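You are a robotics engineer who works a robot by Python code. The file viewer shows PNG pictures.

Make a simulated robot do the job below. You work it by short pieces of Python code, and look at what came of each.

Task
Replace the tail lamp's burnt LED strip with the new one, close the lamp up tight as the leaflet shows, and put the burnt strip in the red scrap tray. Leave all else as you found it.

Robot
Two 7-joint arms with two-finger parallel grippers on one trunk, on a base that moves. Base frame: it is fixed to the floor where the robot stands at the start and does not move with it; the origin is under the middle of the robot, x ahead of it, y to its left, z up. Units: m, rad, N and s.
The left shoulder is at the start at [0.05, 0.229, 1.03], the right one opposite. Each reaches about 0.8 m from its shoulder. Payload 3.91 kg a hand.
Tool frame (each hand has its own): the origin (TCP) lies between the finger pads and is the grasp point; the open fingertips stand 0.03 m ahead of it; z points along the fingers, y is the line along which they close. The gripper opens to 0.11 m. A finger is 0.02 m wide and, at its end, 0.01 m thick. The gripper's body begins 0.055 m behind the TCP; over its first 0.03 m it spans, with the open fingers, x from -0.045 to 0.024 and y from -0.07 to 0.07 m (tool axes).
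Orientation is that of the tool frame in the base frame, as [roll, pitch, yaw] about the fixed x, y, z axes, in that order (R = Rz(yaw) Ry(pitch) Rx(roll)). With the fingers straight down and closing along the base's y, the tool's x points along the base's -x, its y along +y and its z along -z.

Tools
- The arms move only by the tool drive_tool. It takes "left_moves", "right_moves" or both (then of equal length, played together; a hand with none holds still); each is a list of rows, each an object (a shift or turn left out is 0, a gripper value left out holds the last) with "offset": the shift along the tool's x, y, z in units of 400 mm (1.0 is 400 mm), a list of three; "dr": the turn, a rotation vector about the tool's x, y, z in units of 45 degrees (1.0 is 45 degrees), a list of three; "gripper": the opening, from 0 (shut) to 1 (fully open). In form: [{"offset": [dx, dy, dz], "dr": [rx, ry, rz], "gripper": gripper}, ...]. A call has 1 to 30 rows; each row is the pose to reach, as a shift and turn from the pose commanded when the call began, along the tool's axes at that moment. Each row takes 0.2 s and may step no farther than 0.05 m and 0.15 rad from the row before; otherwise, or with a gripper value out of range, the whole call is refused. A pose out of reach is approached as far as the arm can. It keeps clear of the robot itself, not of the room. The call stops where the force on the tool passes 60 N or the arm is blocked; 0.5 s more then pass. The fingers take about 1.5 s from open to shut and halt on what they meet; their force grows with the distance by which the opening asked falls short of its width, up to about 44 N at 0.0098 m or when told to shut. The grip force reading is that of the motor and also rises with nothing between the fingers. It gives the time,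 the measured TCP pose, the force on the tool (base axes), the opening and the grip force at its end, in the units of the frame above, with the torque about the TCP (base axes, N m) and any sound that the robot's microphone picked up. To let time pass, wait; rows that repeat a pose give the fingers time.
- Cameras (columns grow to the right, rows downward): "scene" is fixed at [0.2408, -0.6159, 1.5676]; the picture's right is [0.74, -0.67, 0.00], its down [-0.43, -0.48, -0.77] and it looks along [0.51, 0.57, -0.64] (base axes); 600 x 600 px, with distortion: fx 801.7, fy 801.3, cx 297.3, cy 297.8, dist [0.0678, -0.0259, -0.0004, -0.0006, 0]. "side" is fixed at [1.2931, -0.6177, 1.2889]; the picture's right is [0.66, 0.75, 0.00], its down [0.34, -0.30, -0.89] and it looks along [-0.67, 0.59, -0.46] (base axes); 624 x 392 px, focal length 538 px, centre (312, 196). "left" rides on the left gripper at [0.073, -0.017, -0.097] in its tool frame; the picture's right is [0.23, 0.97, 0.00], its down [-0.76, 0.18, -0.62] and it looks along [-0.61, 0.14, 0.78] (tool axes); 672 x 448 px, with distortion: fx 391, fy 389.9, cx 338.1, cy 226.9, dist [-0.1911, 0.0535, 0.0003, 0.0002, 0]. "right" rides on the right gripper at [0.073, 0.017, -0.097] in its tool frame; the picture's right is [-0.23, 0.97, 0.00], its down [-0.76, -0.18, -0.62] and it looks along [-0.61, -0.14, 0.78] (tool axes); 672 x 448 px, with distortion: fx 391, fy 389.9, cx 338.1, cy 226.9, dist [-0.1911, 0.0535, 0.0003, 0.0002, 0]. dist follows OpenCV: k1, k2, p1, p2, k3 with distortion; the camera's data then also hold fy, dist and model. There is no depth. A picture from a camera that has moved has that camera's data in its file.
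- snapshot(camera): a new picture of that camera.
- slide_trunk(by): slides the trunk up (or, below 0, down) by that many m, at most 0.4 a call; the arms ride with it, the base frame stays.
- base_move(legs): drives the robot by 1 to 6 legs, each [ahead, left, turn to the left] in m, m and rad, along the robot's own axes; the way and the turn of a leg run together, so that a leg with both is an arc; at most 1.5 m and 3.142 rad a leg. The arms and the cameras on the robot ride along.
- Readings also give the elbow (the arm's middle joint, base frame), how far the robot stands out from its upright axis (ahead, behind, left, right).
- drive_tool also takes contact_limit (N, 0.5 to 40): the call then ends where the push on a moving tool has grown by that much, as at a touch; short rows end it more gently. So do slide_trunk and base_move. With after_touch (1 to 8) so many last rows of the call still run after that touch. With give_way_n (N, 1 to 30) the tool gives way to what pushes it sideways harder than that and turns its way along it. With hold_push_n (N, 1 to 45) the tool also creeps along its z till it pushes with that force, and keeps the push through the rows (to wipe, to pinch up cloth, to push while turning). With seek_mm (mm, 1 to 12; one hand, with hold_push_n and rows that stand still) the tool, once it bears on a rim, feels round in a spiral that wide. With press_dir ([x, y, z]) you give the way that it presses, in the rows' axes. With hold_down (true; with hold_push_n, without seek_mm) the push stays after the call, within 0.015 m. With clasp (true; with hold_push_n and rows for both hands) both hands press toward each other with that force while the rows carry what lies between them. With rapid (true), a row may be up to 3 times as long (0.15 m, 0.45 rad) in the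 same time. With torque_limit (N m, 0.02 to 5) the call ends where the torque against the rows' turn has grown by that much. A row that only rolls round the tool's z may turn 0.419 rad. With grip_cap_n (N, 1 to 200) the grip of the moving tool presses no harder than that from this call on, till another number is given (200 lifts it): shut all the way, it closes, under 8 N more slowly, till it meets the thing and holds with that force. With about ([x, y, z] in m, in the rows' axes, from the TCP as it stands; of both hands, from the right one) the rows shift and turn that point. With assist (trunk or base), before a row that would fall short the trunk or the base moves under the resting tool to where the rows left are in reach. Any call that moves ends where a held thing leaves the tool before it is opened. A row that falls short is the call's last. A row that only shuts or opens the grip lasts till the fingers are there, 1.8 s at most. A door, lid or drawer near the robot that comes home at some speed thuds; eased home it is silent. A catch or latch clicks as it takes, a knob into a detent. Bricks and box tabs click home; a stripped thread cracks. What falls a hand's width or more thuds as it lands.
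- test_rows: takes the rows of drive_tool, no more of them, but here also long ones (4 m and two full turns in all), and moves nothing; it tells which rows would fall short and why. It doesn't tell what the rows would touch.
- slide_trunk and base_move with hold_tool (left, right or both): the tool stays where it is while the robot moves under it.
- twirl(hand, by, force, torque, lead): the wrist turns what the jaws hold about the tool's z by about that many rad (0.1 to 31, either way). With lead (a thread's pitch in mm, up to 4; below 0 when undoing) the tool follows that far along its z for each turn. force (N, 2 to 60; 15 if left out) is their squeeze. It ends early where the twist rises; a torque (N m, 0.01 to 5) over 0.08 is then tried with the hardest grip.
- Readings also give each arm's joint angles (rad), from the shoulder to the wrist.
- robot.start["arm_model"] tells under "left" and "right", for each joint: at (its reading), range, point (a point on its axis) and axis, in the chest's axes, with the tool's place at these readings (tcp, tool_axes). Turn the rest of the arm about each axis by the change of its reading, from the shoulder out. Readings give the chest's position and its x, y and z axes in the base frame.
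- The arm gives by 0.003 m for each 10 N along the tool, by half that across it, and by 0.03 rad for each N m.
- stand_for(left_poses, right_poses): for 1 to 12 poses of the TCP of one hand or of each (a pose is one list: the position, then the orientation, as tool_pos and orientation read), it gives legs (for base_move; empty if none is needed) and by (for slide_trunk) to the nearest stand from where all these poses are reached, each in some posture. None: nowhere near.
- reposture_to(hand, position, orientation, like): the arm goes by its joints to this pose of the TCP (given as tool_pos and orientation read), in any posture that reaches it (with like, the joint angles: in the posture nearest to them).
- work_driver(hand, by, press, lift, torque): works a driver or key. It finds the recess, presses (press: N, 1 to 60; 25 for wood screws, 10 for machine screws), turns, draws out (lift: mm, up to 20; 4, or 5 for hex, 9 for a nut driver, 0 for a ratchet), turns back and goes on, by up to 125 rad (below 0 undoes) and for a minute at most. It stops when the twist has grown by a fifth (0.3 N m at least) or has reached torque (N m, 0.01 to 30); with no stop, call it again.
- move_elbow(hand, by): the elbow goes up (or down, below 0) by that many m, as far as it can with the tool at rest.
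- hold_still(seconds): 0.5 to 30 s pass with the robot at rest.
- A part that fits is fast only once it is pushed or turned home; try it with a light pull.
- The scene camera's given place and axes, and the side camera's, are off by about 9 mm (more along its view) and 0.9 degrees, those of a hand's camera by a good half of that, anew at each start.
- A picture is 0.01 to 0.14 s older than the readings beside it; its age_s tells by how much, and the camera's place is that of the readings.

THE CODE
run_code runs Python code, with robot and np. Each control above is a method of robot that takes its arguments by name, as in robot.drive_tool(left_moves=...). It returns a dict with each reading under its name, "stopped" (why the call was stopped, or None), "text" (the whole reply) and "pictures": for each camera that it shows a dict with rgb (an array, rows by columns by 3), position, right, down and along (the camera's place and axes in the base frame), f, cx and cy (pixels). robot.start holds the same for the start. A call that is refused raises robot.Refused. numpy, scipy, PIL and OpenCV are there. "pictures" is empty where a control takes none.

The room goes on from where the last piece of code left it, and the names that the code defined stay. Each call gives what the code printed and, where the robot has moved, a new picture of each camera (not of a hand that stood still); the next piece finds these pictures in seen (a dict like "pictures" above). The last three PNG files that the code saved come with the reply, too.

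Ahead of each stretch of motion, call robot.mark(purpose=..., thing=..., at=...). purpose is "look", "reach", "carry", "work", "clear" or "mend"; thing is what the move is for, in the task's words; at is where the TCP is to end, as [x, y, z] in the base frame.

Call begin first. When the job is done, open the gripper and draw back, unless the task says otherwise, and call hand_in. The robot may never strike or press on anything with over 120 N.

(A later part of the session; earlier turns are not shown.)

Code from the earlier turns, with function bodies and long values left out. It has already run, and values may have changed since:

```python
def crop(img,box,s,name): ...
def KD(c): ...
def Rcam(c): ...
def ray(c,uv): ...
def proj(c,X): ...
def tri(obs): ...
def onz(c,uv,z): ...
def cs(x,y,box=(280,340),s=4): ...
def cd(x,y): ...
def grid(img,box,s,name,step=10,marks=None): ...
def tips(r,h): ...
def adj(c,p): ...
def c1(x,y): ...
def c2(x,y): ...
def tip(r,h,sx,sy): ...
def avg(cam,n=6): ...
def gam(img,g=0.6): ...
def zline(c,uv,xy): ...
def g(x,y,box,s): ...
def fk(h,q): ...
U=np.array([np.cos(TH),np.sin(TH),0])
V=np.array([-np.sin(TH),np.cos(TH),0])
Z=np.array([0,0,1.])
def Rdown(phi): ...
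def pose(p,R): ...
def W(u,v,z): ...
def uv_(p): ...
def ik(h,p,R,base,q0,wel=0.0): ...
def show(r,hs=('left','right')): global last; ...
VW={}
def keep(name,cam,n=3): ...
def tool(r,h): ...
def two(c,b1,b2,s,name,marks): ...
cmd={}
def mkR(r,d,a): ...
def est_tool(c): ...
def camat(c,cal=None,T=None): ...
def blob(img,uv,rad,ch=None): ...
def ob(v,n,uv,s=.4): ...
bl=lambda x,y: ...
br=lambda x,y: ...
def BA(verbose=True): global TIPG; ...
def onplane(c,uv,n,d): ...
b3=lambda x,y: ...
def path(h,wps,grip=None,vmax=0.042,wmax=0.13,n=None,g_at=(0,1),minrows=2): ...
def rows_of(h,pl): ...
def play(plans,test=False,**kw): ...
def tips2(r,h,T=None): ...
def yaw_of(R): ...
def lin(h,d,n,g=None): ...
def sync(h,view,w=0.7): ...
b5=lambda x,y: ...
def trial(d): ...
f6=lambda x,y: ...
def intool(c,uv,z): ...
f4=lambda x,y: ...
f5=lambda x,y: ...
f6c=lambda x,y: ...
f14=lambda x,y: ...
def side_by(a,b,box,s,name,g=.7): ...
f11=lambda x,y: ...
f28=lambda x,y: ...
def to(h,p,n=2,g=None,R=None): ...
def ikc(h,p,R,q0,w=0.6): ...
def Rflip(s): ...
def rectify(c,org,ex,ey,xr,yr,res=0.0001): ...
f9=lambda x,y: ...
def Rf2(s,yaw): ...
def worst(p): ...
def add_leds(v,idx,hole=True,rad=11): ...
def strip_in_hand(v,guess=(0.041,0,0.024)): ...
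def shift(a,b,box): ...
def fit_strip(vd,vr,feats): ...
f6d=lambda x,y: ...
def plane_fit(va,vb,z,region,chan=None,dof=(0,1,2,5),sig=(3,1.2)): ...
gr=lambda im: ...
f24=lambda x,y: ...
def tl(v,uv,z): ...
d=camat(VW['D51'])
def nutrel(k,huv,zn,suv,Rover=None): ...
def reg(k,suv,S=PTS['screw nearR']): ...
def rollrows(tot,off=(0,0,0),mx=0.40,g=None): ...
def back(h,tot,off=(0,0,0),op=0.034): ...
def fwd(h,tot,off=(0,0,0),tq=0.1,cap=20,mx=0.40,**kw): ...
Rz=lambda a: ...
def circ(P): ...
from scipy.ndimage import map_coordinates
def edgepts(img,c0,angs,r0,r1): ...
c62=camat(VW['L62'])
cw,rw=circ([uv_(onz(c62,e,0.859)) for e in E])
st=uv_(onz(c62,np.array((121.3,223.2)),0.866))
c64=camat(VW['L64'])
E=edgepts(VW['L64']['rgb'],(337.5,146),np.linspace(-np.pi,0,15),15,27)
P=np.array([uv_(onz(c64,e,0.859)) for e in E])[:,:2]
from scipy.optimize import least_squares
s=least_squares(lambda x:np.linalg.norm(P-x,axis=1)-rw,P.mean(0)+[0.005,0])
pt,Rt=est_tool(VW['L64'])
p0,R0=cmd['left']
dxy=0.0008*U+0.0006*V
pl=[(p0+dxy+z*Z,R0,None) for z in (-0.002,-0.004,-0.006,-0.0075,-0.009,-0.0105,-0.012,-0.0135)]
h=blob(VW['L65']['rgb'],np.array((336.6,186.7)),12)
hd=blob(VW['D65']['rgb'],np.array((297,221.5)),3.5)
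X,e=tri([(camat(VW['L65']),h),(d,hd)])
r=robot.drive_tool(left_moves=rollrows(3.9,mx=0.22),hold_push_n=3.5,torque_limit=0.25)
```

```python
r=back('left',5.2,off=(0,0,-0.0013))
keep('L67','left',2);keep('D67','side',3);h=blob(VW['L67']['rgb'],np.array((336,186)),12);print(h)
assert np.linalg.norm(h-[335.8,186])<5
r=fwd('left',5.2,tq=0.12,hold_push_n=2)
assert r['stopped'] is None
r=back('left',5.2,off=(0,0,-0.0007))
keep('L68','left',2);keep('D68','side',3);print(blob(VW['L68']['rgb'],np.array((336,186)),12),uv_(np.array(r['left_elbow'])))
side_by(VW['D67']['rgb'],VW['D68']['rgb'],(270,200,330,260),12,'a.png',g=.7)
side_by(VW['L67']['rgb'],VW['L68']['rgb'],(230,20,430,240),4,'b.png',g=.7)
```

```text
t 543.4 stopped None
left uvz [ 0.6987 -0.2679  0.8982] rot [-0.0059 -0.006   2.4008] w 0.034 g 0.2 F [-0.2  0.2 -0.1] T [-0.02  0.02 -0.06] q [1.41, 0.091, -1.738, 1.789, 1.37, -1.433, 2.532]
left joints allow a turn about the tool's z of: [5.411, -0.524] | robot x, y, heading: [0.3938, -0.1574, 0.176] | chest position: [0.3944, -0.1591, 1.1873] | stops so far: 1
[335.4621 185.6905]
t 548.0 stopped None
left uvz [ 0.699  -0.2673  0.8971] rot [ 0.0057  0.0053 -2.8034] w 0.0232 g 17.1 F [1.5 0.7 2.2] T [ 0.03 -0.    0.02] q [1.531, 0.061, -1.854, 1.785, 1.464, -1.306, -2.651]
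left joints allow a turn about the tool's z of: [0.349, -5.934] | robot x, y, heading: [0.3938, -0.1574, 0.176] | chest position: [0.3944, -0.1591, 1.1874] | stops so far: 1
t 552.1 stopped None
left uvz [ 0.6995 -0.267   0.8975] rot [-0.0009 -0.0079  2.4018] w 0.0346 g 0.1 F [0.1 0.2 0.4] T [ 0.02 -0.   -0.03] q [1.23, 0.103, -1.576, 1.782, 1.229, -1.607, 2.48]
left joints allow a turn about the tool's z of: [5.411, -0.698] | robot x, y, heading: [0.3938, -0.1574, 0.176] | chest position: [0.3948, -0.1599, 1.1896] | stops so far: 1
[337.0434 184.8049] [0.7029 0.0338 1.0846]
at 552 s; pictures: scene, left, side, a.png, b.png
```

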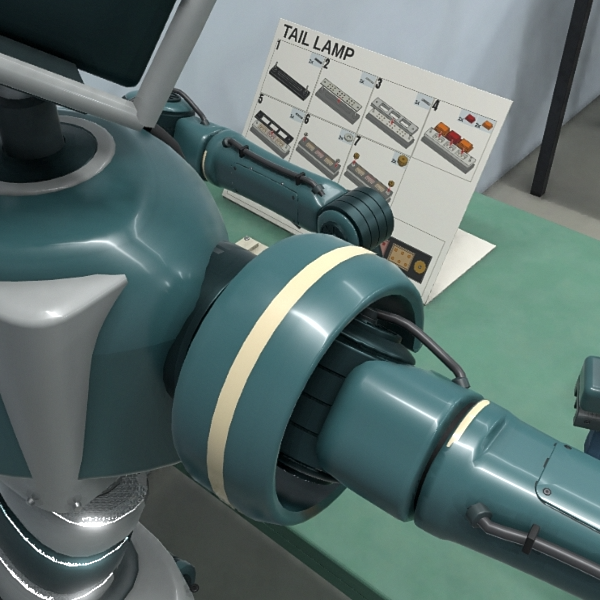

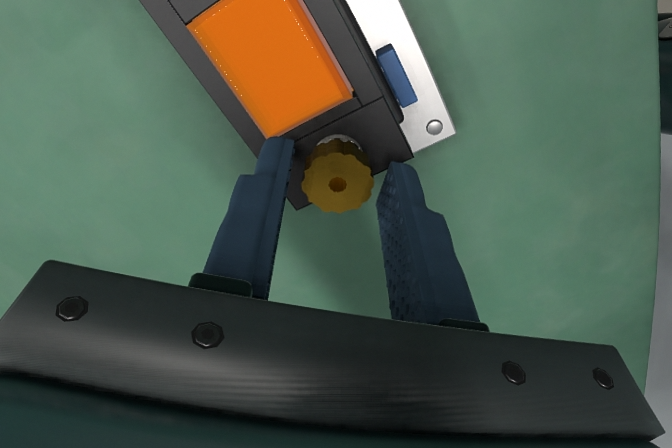

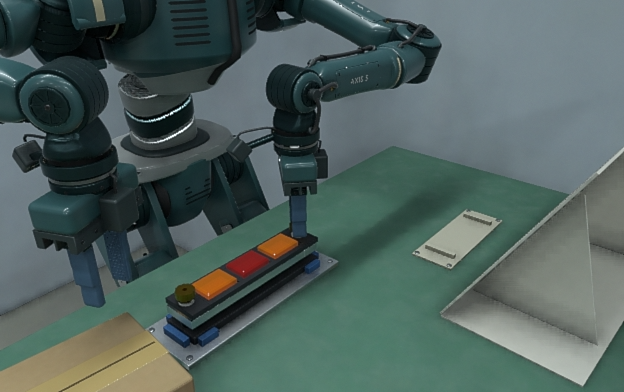

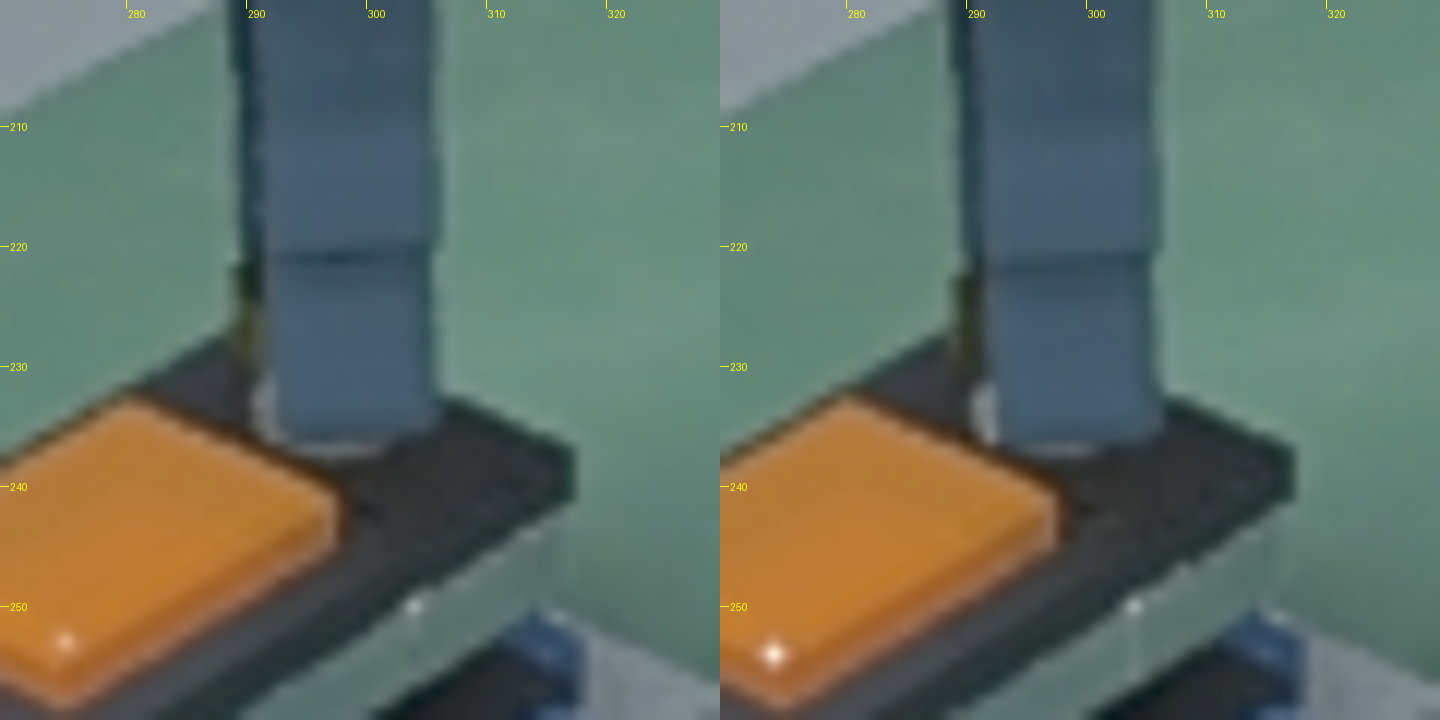

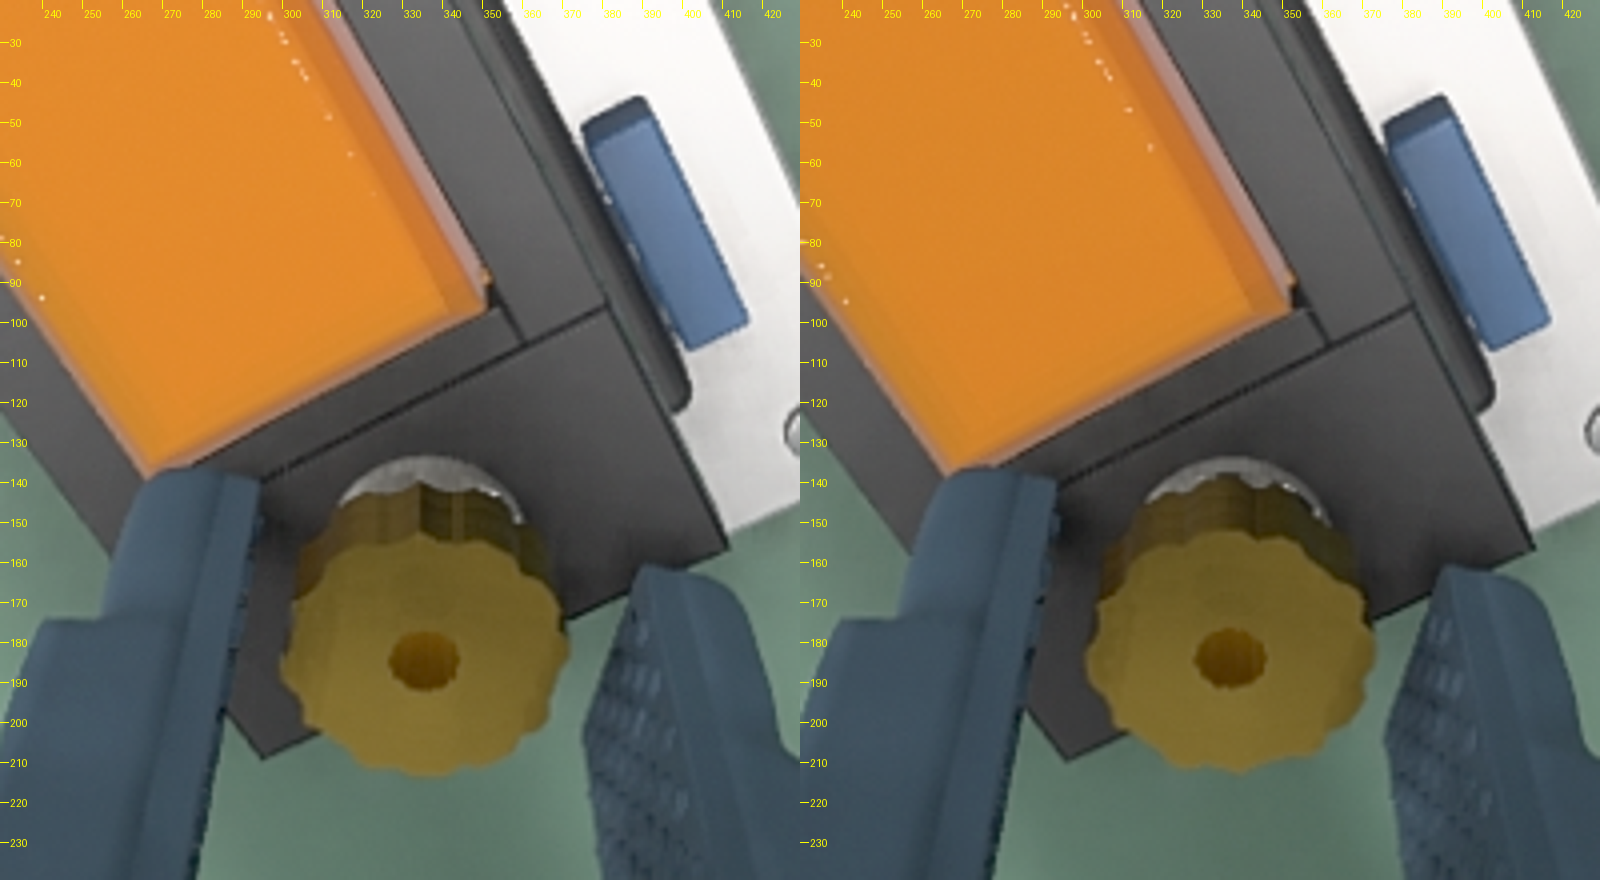

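```python
r=fwd('left',5.2,tq=0.12,hold_push_n=2)
assert r['stopped'] is None
r=back('left',4.6,off=(0,0,-0.0007))
keep('L69','left',2);h=blob(VW['L69']['rgb'],np.array((336,185)),12);print(h,uv_(np.array(r['left_elbow'])))
assert np.linalg.norm(h-[335.8,186])<5
r=fwd('left',4.6,tq=0.12,hold_push_n=2)
keep('L70','left',2);keep('D70','side',4);print(uv_(np.array(r['left_elbow'])))
side_by(VW['D66']['rgb'],VW['D70']['rgb'],(270,200,330,260),12,'a.png',g=.7)
side_by(VW['D66']['rgb'],VW['D70']['rgb'],(155,265,215,335),12,'c.png',g=.7)
```

```text
t 556.7 stopped None
left uvz [ 0.699  -0.2669  0.8966] rot [ 0.006   0.0039 -2.8064] w 0.0249 g 21.0 F [-0.1  0.4  2.5] T [-0.03  0.02  0.05] q [1.485, 0.073, -1.819, 1.784, 1.428, -1.346, -2.662]
left joints allow a turn about the tool's z of: [0.349, -5.934] | robot x, y, heading: [0.3939, -0.1574, 0.176] | chest position: [0.3946, -0.16, 1.1896] | stops so far: 1
t 560.2 stopped None
left uvz [ 0.6993 -0.2663  0.8967] rot [ 0.0077 -0.0061  1.7998] w 0.0338 g 0.0 F [0.7 0.4 0.9] T [0.02 0.01 0.03] q [1.171, 0.103, -1.52, 1.78, 1.182, -1.665, 1.857]
left joints allow a turn about the tool's z of: [4.887, -1.396] | robot x, y, heading: [0.3938, -0.1574, 0.176] | chest position: [0.3947, -0.1599, 1.1894] | stops so far: 1
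[334.0468 183.4491] [0.695  0.0321 1.0701]
t 564.5 stopped None
left uvz [ 0.6988 -0.2681  0.8965] rot [ 0.0071  0.0055 -2.8074] w 0.0251 g 16.8 F [ 0.3 -1.1  2.2] T [-0.14  0.14  0.03] q [1.454, 0.079, -1.791, 1.782, 1.401, -1.379, -2.667]
left joints allow a turn about the tool's z of: [0.349, -5.934] | robot x, y, heading: [0.3939, -0.1574, 0.176] | chest position: [0.3947, -0.1599, 1.1894] | stops so far: 1
[0.7167 0.0234 1.1475]
at 564 s; pictures: scene, left, side, a.png, c.png
```

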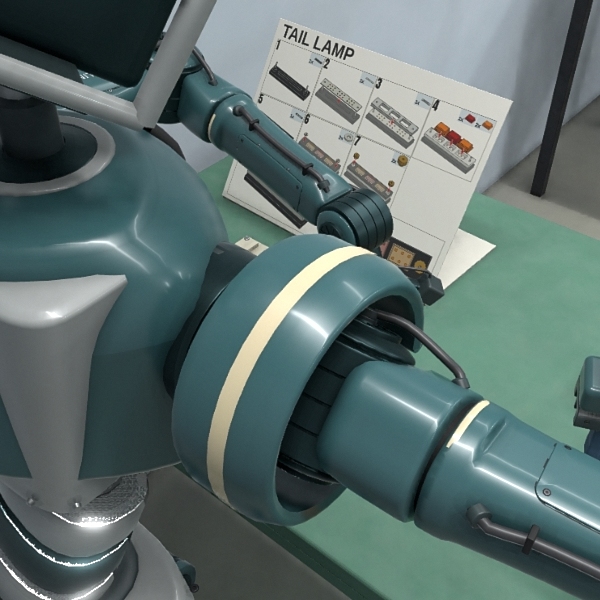

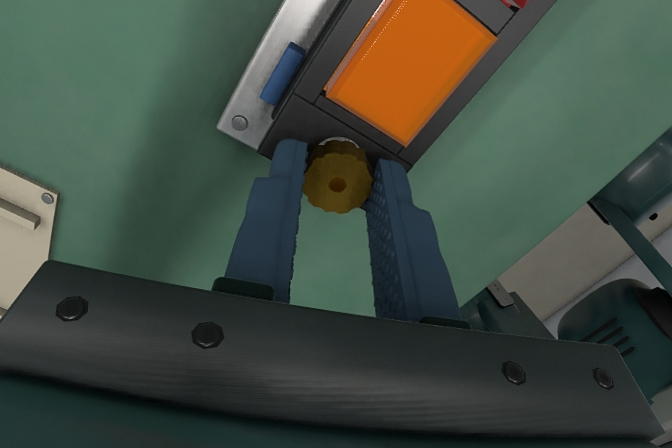

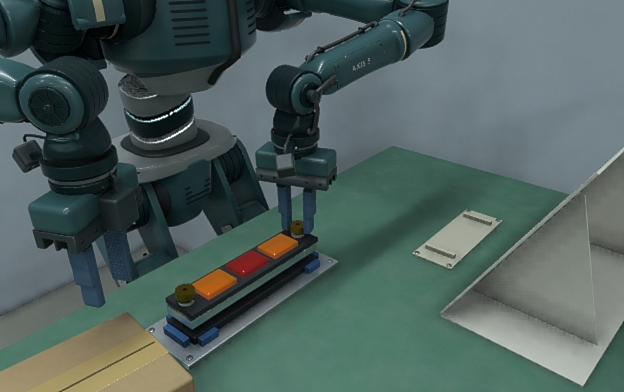

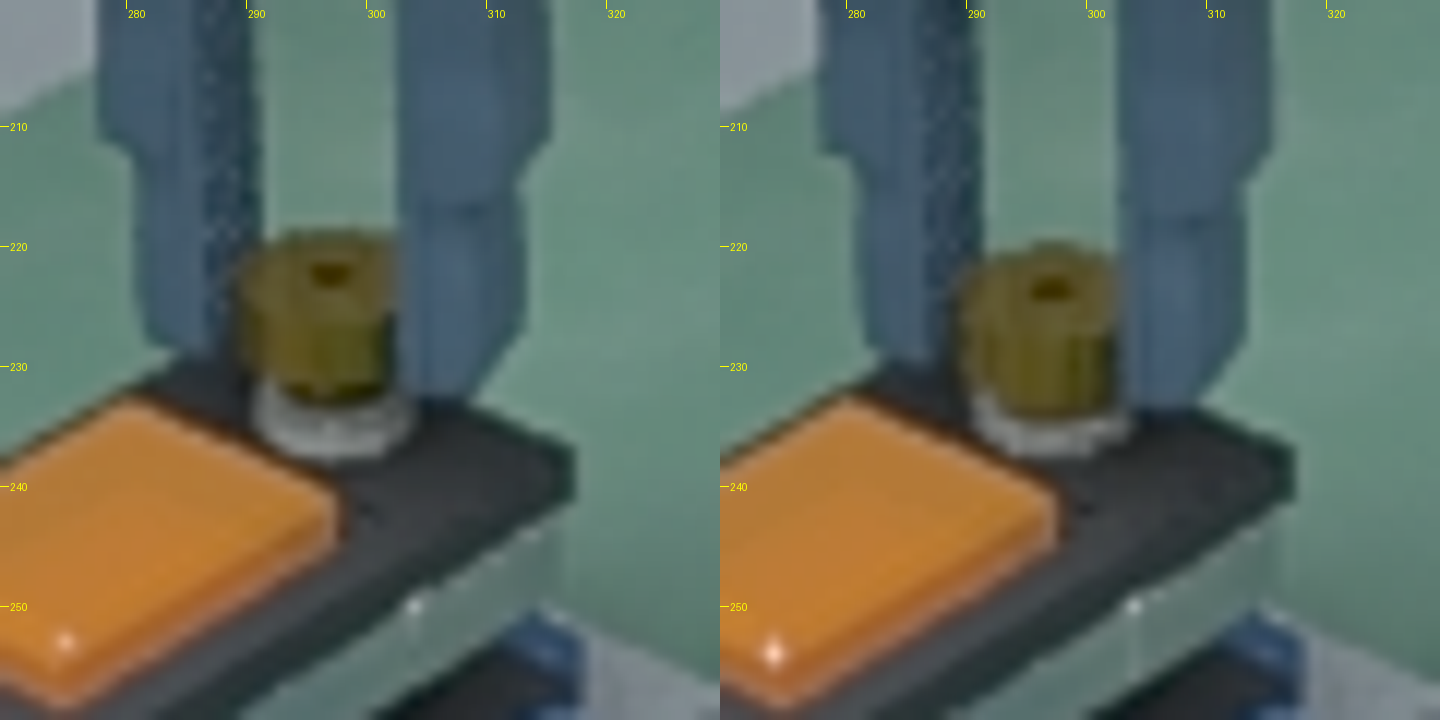

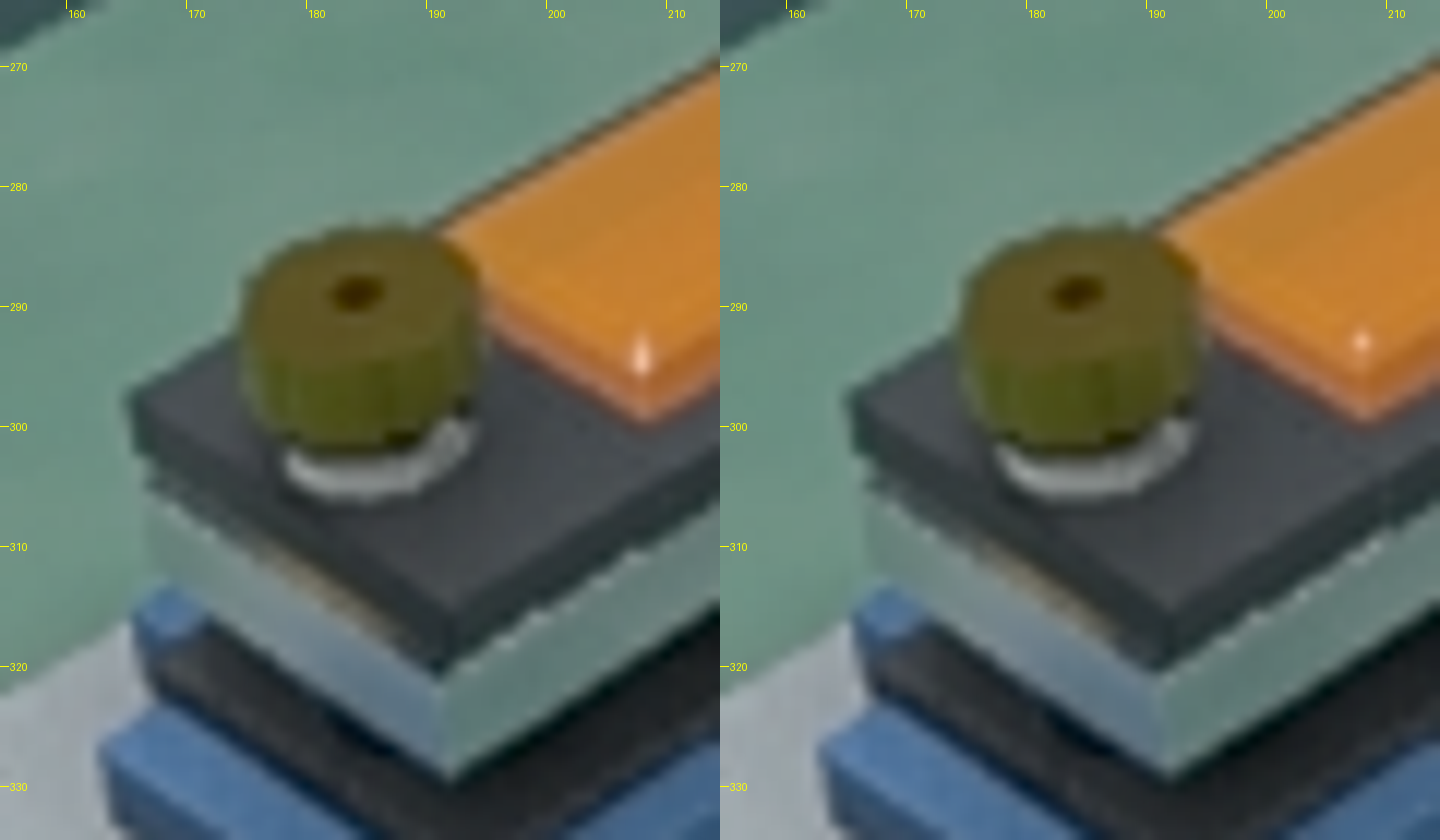

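```python
r=back('left',4.6,off=(0,0,-0.0007))
keep('L71','left',2);h=blob(VW['L71']['rgb'],np.array((335,184)),12);print(h,uv_(np.array(r['left_elbow'])))
assert np.linalg.norm(h-[335.8,185])<5
r=fwd('left',4.6,tq=0.25,cap=35,mx=0.2,hold_push_n=2)
keep('L72','left',2);keep('D72','side',4);print(uv_(np.array(r['left_elbow'])))
side_by(VW['D70']['rgb'],VW['D72']['rgb'],(270,200,330,260),12,'a.png',g=.7)
side_by(VW['D70']['rgb'],VW['D72']['rgb'],(155,265,215,335),12,'c.png',g=.7)
```

```text
t 568.0 stopped None
left uvz [ 0.6989 -0.2665  0.8961] rot [-0.0064 -0.0052  1.8018] w 0.0338 g 0.1 F [-0.3 -1.1 -0.5] T [-0.01  0.01  0.02] q [1.084, 0.101, -1.445, 1.785, 1.101, -1.737, 1.82]
left joints allow a turn about the tool's z of: [4.887, -1.396] | robot x, y, heading: [0.3938, -0.1574, 0.176] | chest position: [0.3947, -0.1599, 1.1898] | stops so far: 1
[334.0593 184.7394] [0.6868 0.0322 1.045 ]
t 574.2 stopped None
left uvz [ 0.699  -0.2671  0.8951] rot [ 0.0074 -0.0045 -2.8023] w 0.0246 g 34.1 F [-0.  -0.8  3.2] T [ 0.02 -0.02  0.1 ] q [1.426, 0.089, -1.77, 1.785, 1.377, -1.396, -2.667]
left joints allow a turn about the tool's z of: [0.349, -5.934] | robot x, y, heading: [0.3939, -0.1574, 0.176] | chest position: [0.3946, -0.16, 1.1898] | stops so far: 1
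[0.7172 0.0285 1.1411]
at 574 s; pictures: scene, side, a.png, c.png
```

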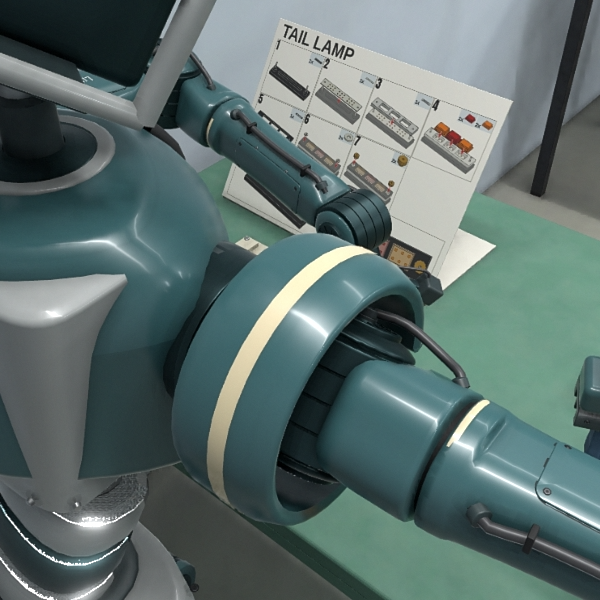

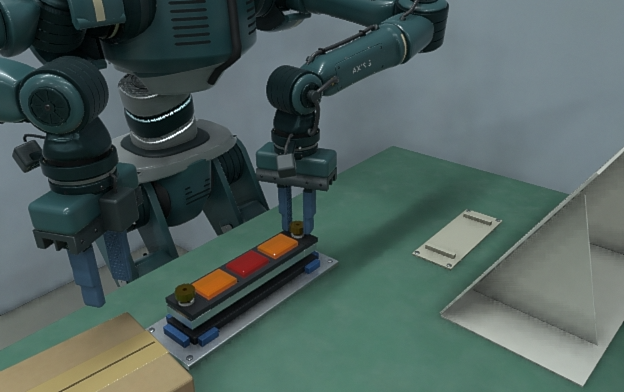

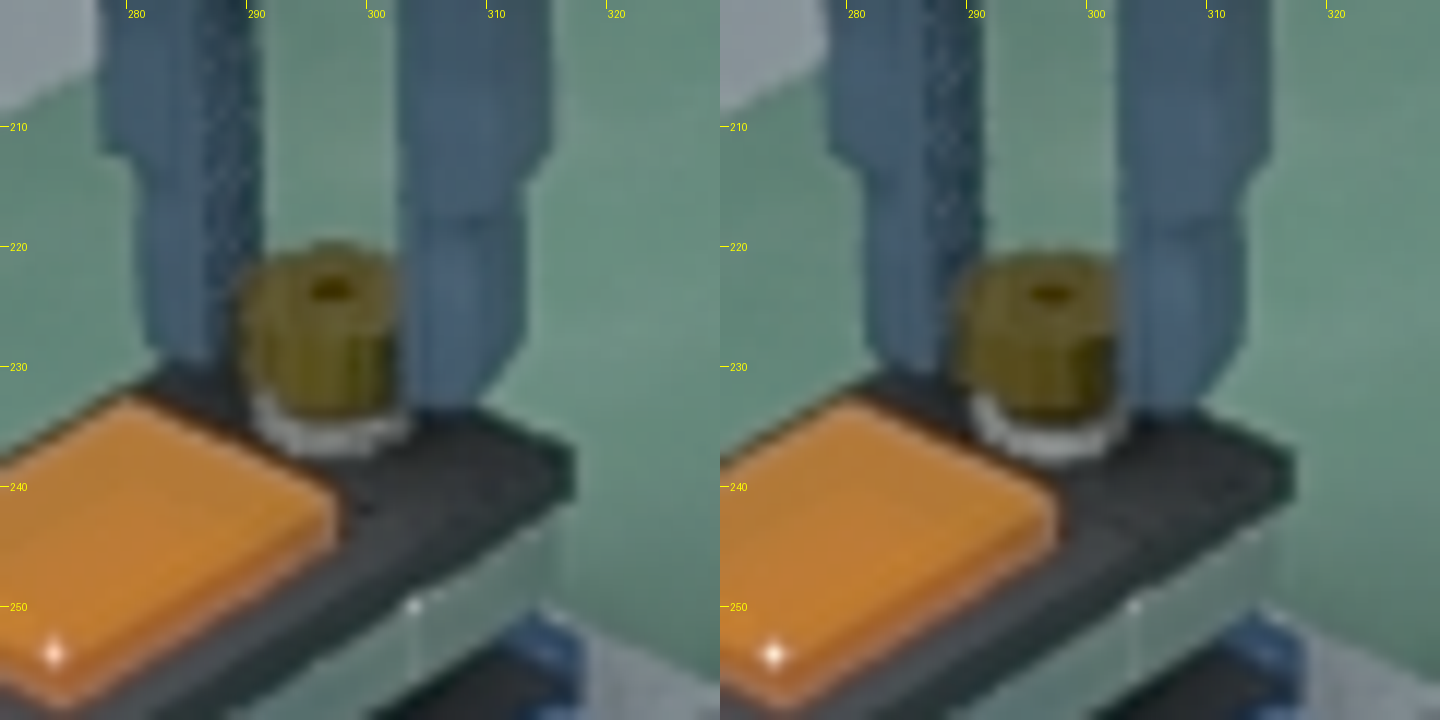

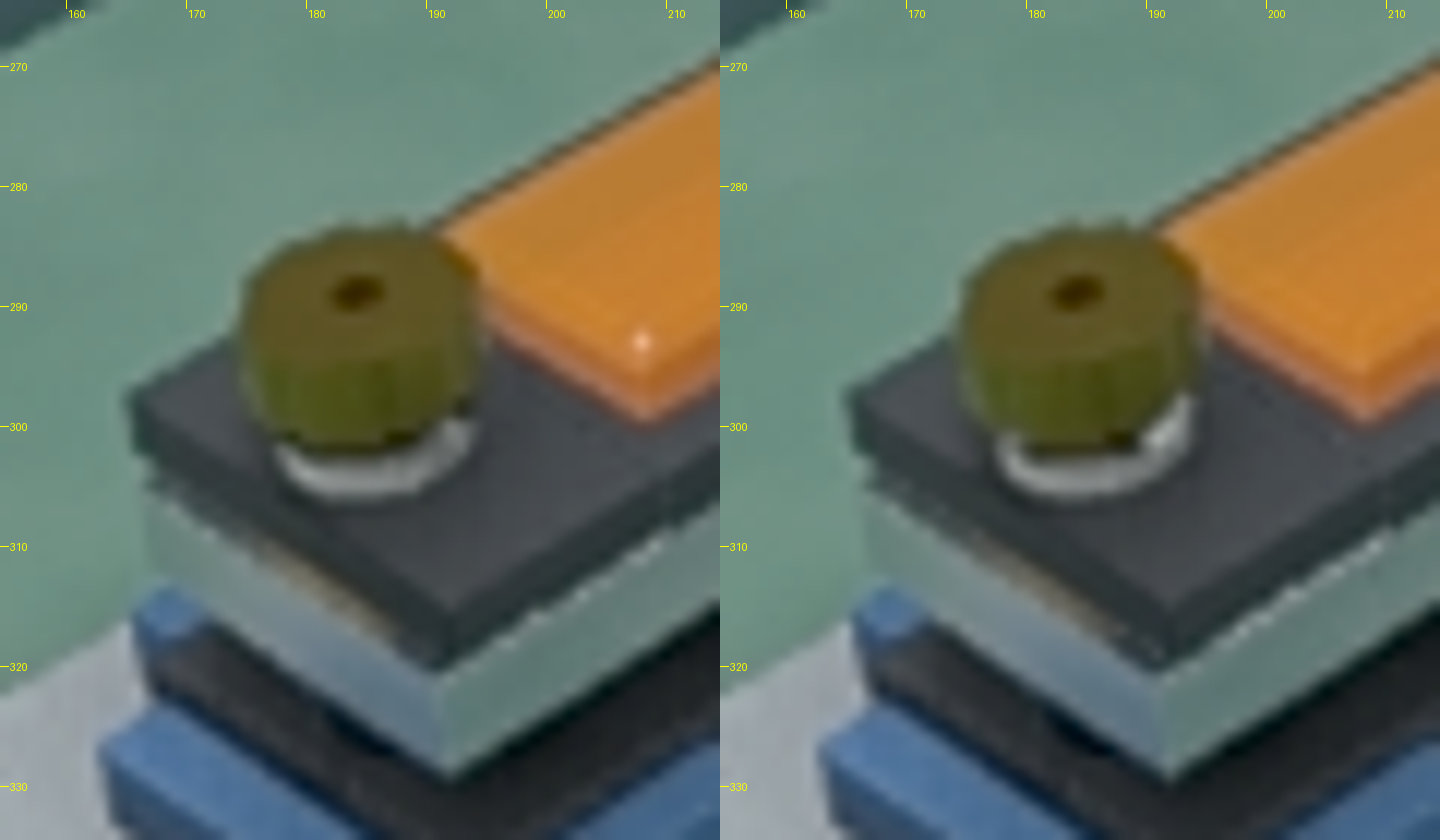

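```python
r=back('left',3.3,off=(0,0,-0.0010))
keep('L73','left',2);h=blob(VW['L73']['rgb'],np.array((335,184)),12);print(h,uv_(np.array(r['left_elbow'])))
assert np.linalg.norm(h-[335.8,185])<5
r=fwd('left',3.3,tq=0.35,cap=200,mx=0.125,hold_push_n=2)
keep('L74','left',2);keep('D74','side',4);print(uv_(np.array(r['left_elbow'])))
side_by(VW['D0']['rgb'],VW['D74']['rgb'],(270,200,330,260),12,'a.png',g=.7)
side_by(VW['L73']['rgb'],VW['L74']['rgb'],(270,110,410,240),6,'b.png',g=.7)
side_by(VW['L71']['rgb'],VW['L72']['rgb'],(270,110,410,240),6,'c.png',g=.7)
```

```text
t 577.1 stopped None
left uvz [ 0.6994 -0.267   0.8949] rot [ 0.0011 -0.0045  0.5006] w 0.0344 g 0.1 F [-0.4  0.8 -0.4] T [-0.02  0.01  0.01] q [1.159, 0.106, -1.518, 1.784, 1.168, -1.663, 0.555]
left joints allow a turn about the tool's z of: [3.665, -2.618] | robot x, y, heading: [0.3938, -0.1574, 0.176] | chest position: [0.3948, -0.16, 1.1896] | stops so far: 1
[335.3821 186.6605] [0.6973 0.0329 1.0672]
t 584.0 stopped None
left uvz [ 0.6978 -0.267   0.8943] rot [ 0.01   -0.0026 -2.7993] w 0.0241 g 43.9 F [-0.7 -0.4  3.8] T [-0.07  0.11  0.07] q [1.403, 0.093, -1.749, 1.787, 1.358, -1.421, -2.669]
left joints allow a turn about the tool's z of: [0.349, -5.934] | robot x, y, heading: [0.3938, -0.1574, 0.176] | chest position: [0.3945, -0.16, 1.1897] | stops so far: 1
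[0.7155 0.0299 1.1327]
at 584 s; pictures: scene, side, a.png, b.png, c.png
```

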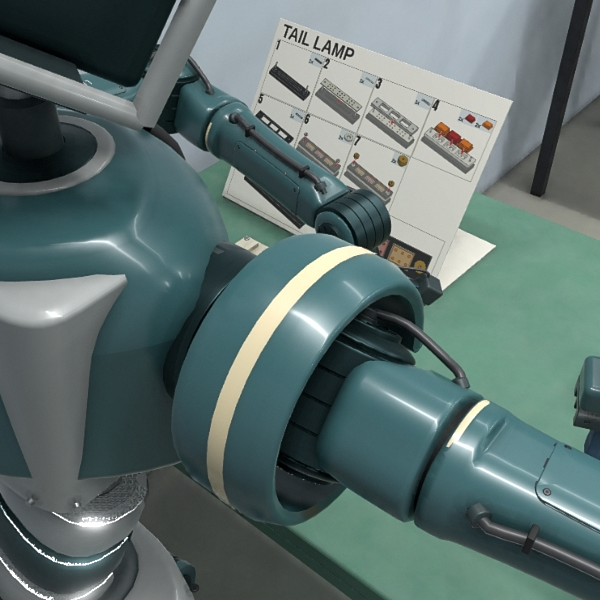

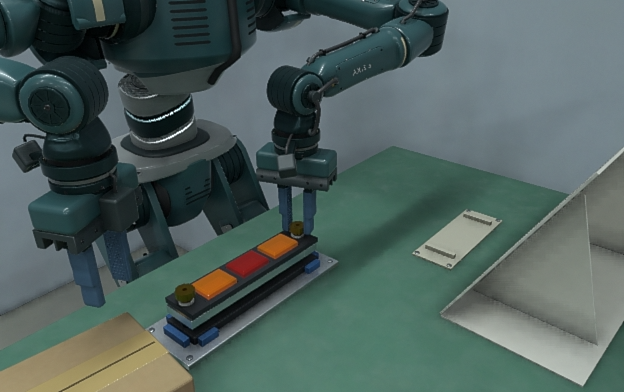

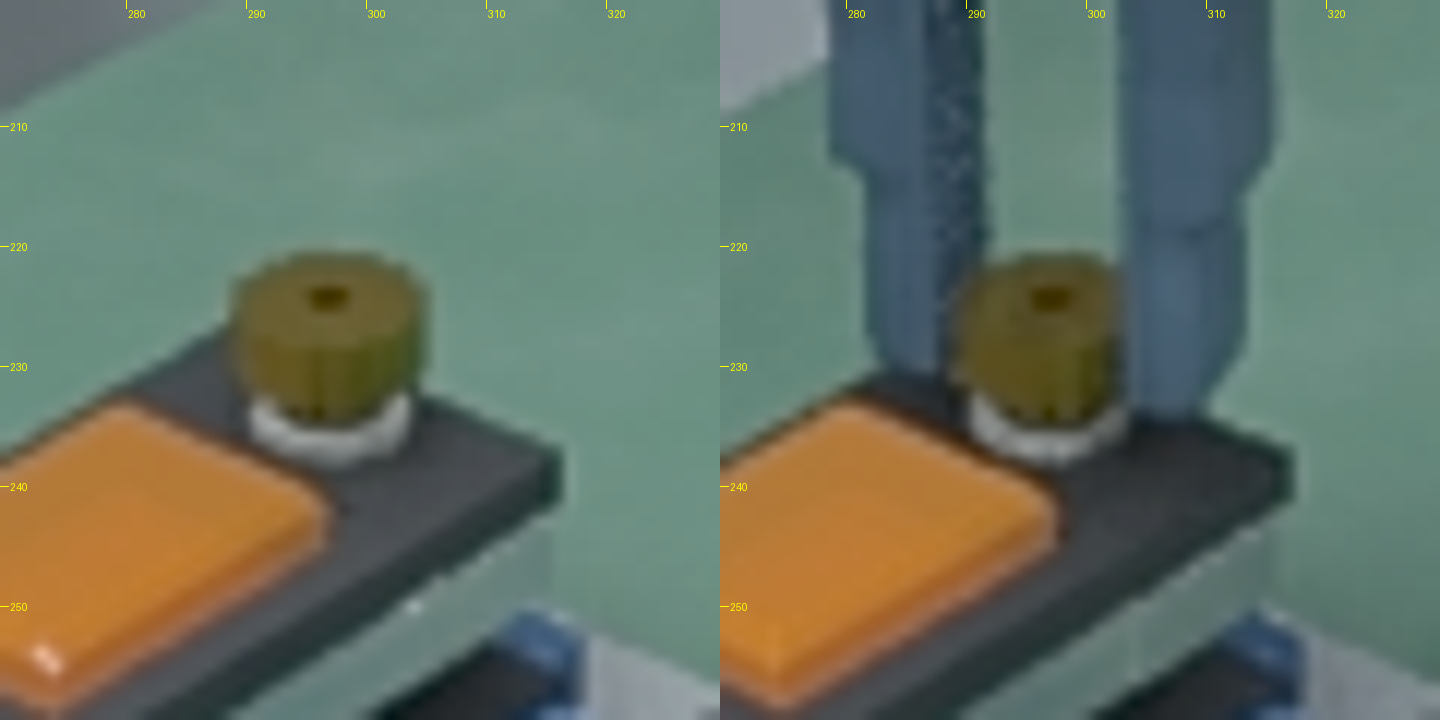

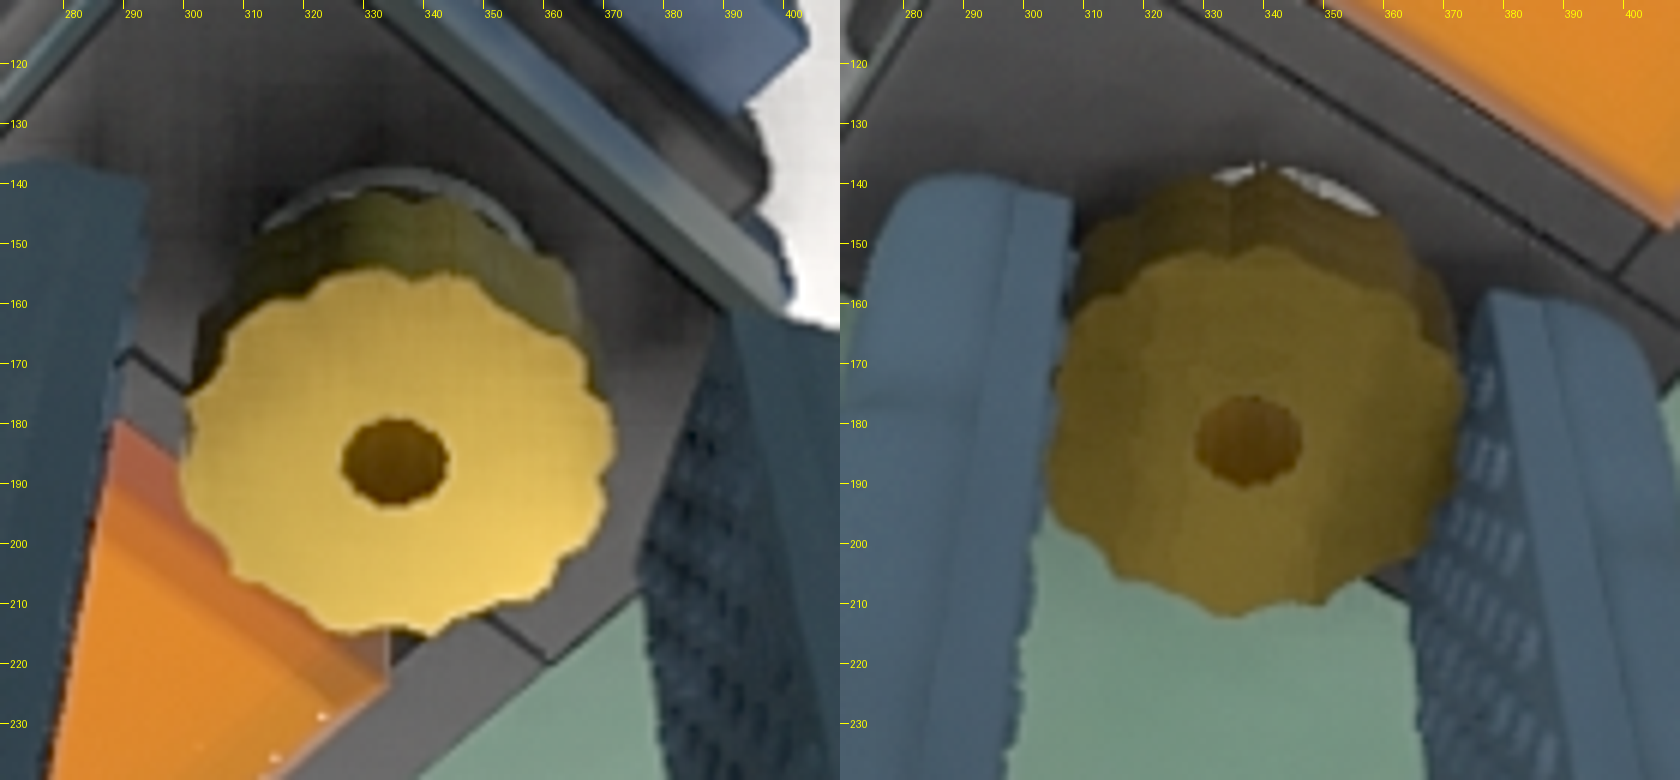

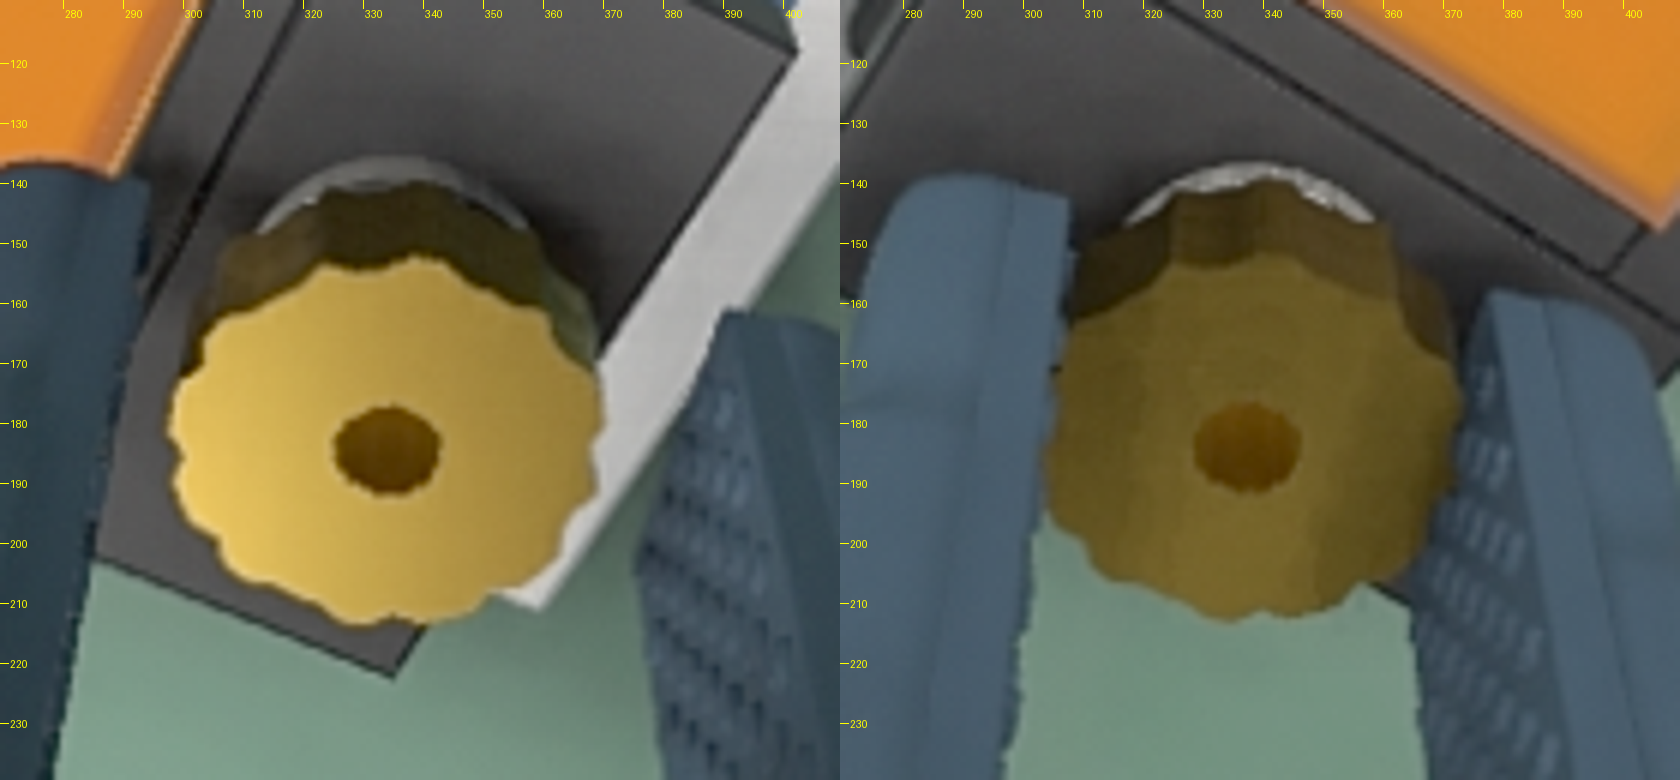

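```python
r=back('left',2.6,off=(0,0,-0.0012))
keep('L75','left',2);h=blob(VW['L75']['rgb'],np.array((335,184)),12);print(h,uv_(np.array(r['left_elbow'])))
assert np.linalg.norm(h-[335.8,185])<5
r=fwd('left',2.6,tq=0.30,cap=200,mx=0.10,hold_push_n=2)
keep('L76','left',2);keep('D76','side',4);print(uv_(np.array(r['left_elbow'])))
side_by(VW['D74']['rgb'],VW['D76']['rgb'],(270,200,330,260),12,'a.png',g=.7)
side_by(VW['L75']['rgb'],VW['L76']['rgb'],(270,110,410,240),6,'b.png',g=.7)
```

```text
t 586.5 stopped None
left uvz [ 0.6995 -0.266   0.8961] rot [ 0.0048 -0.0021 -0.2004] w 0.0344 g 0.0 F [ 1.2 -0.3  0.2] T [-0.03  0.01 -0.01] q [1.19, 0.106, -1.541, 1.784, 1.196, -1.642, -0.136]
left joints allow a turn about the tool's z of: [2.967, -3.316] | robot x, y, heading: [0.3938, -0.1574, 0.176] | chest position: [0.3949, -0.1587, 1.1879] | stops so far: 1
[337.1547 187.8027] [0.6987 0.0318 1.0731]
t 589.9 stopped stopped in row 8 (left hand): the torque grew by the amount asked; the commanded pose is now the measured one
left uvz [ 0.6999 -0.2664  0.8961] rot [ 0.0039 -0.0042 -0.6694] w 0.0246 g 43.6 F [-0.8 -0.2  0.8] T [ 0.01  0.09 -0.14] q [1.232, 0.108, -1.58, 1.784, 1.227, -1.6, -0.588]
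left joints allow a turn about the tool's z of: [2.443, -3.84] | robot x, y, heading: [0.3938, -0.1574, 0.176] | chest position: [0.3949, -0.1588, 1.1878] | stops so far: 1 | stopped in row 8 (left hand): the torque grew by the amount asked; the commanded pose is now the measured one
[0.7025 0.035  1.0827]
at 590 s; pictures: scene, left, side, a.png, b.png
```

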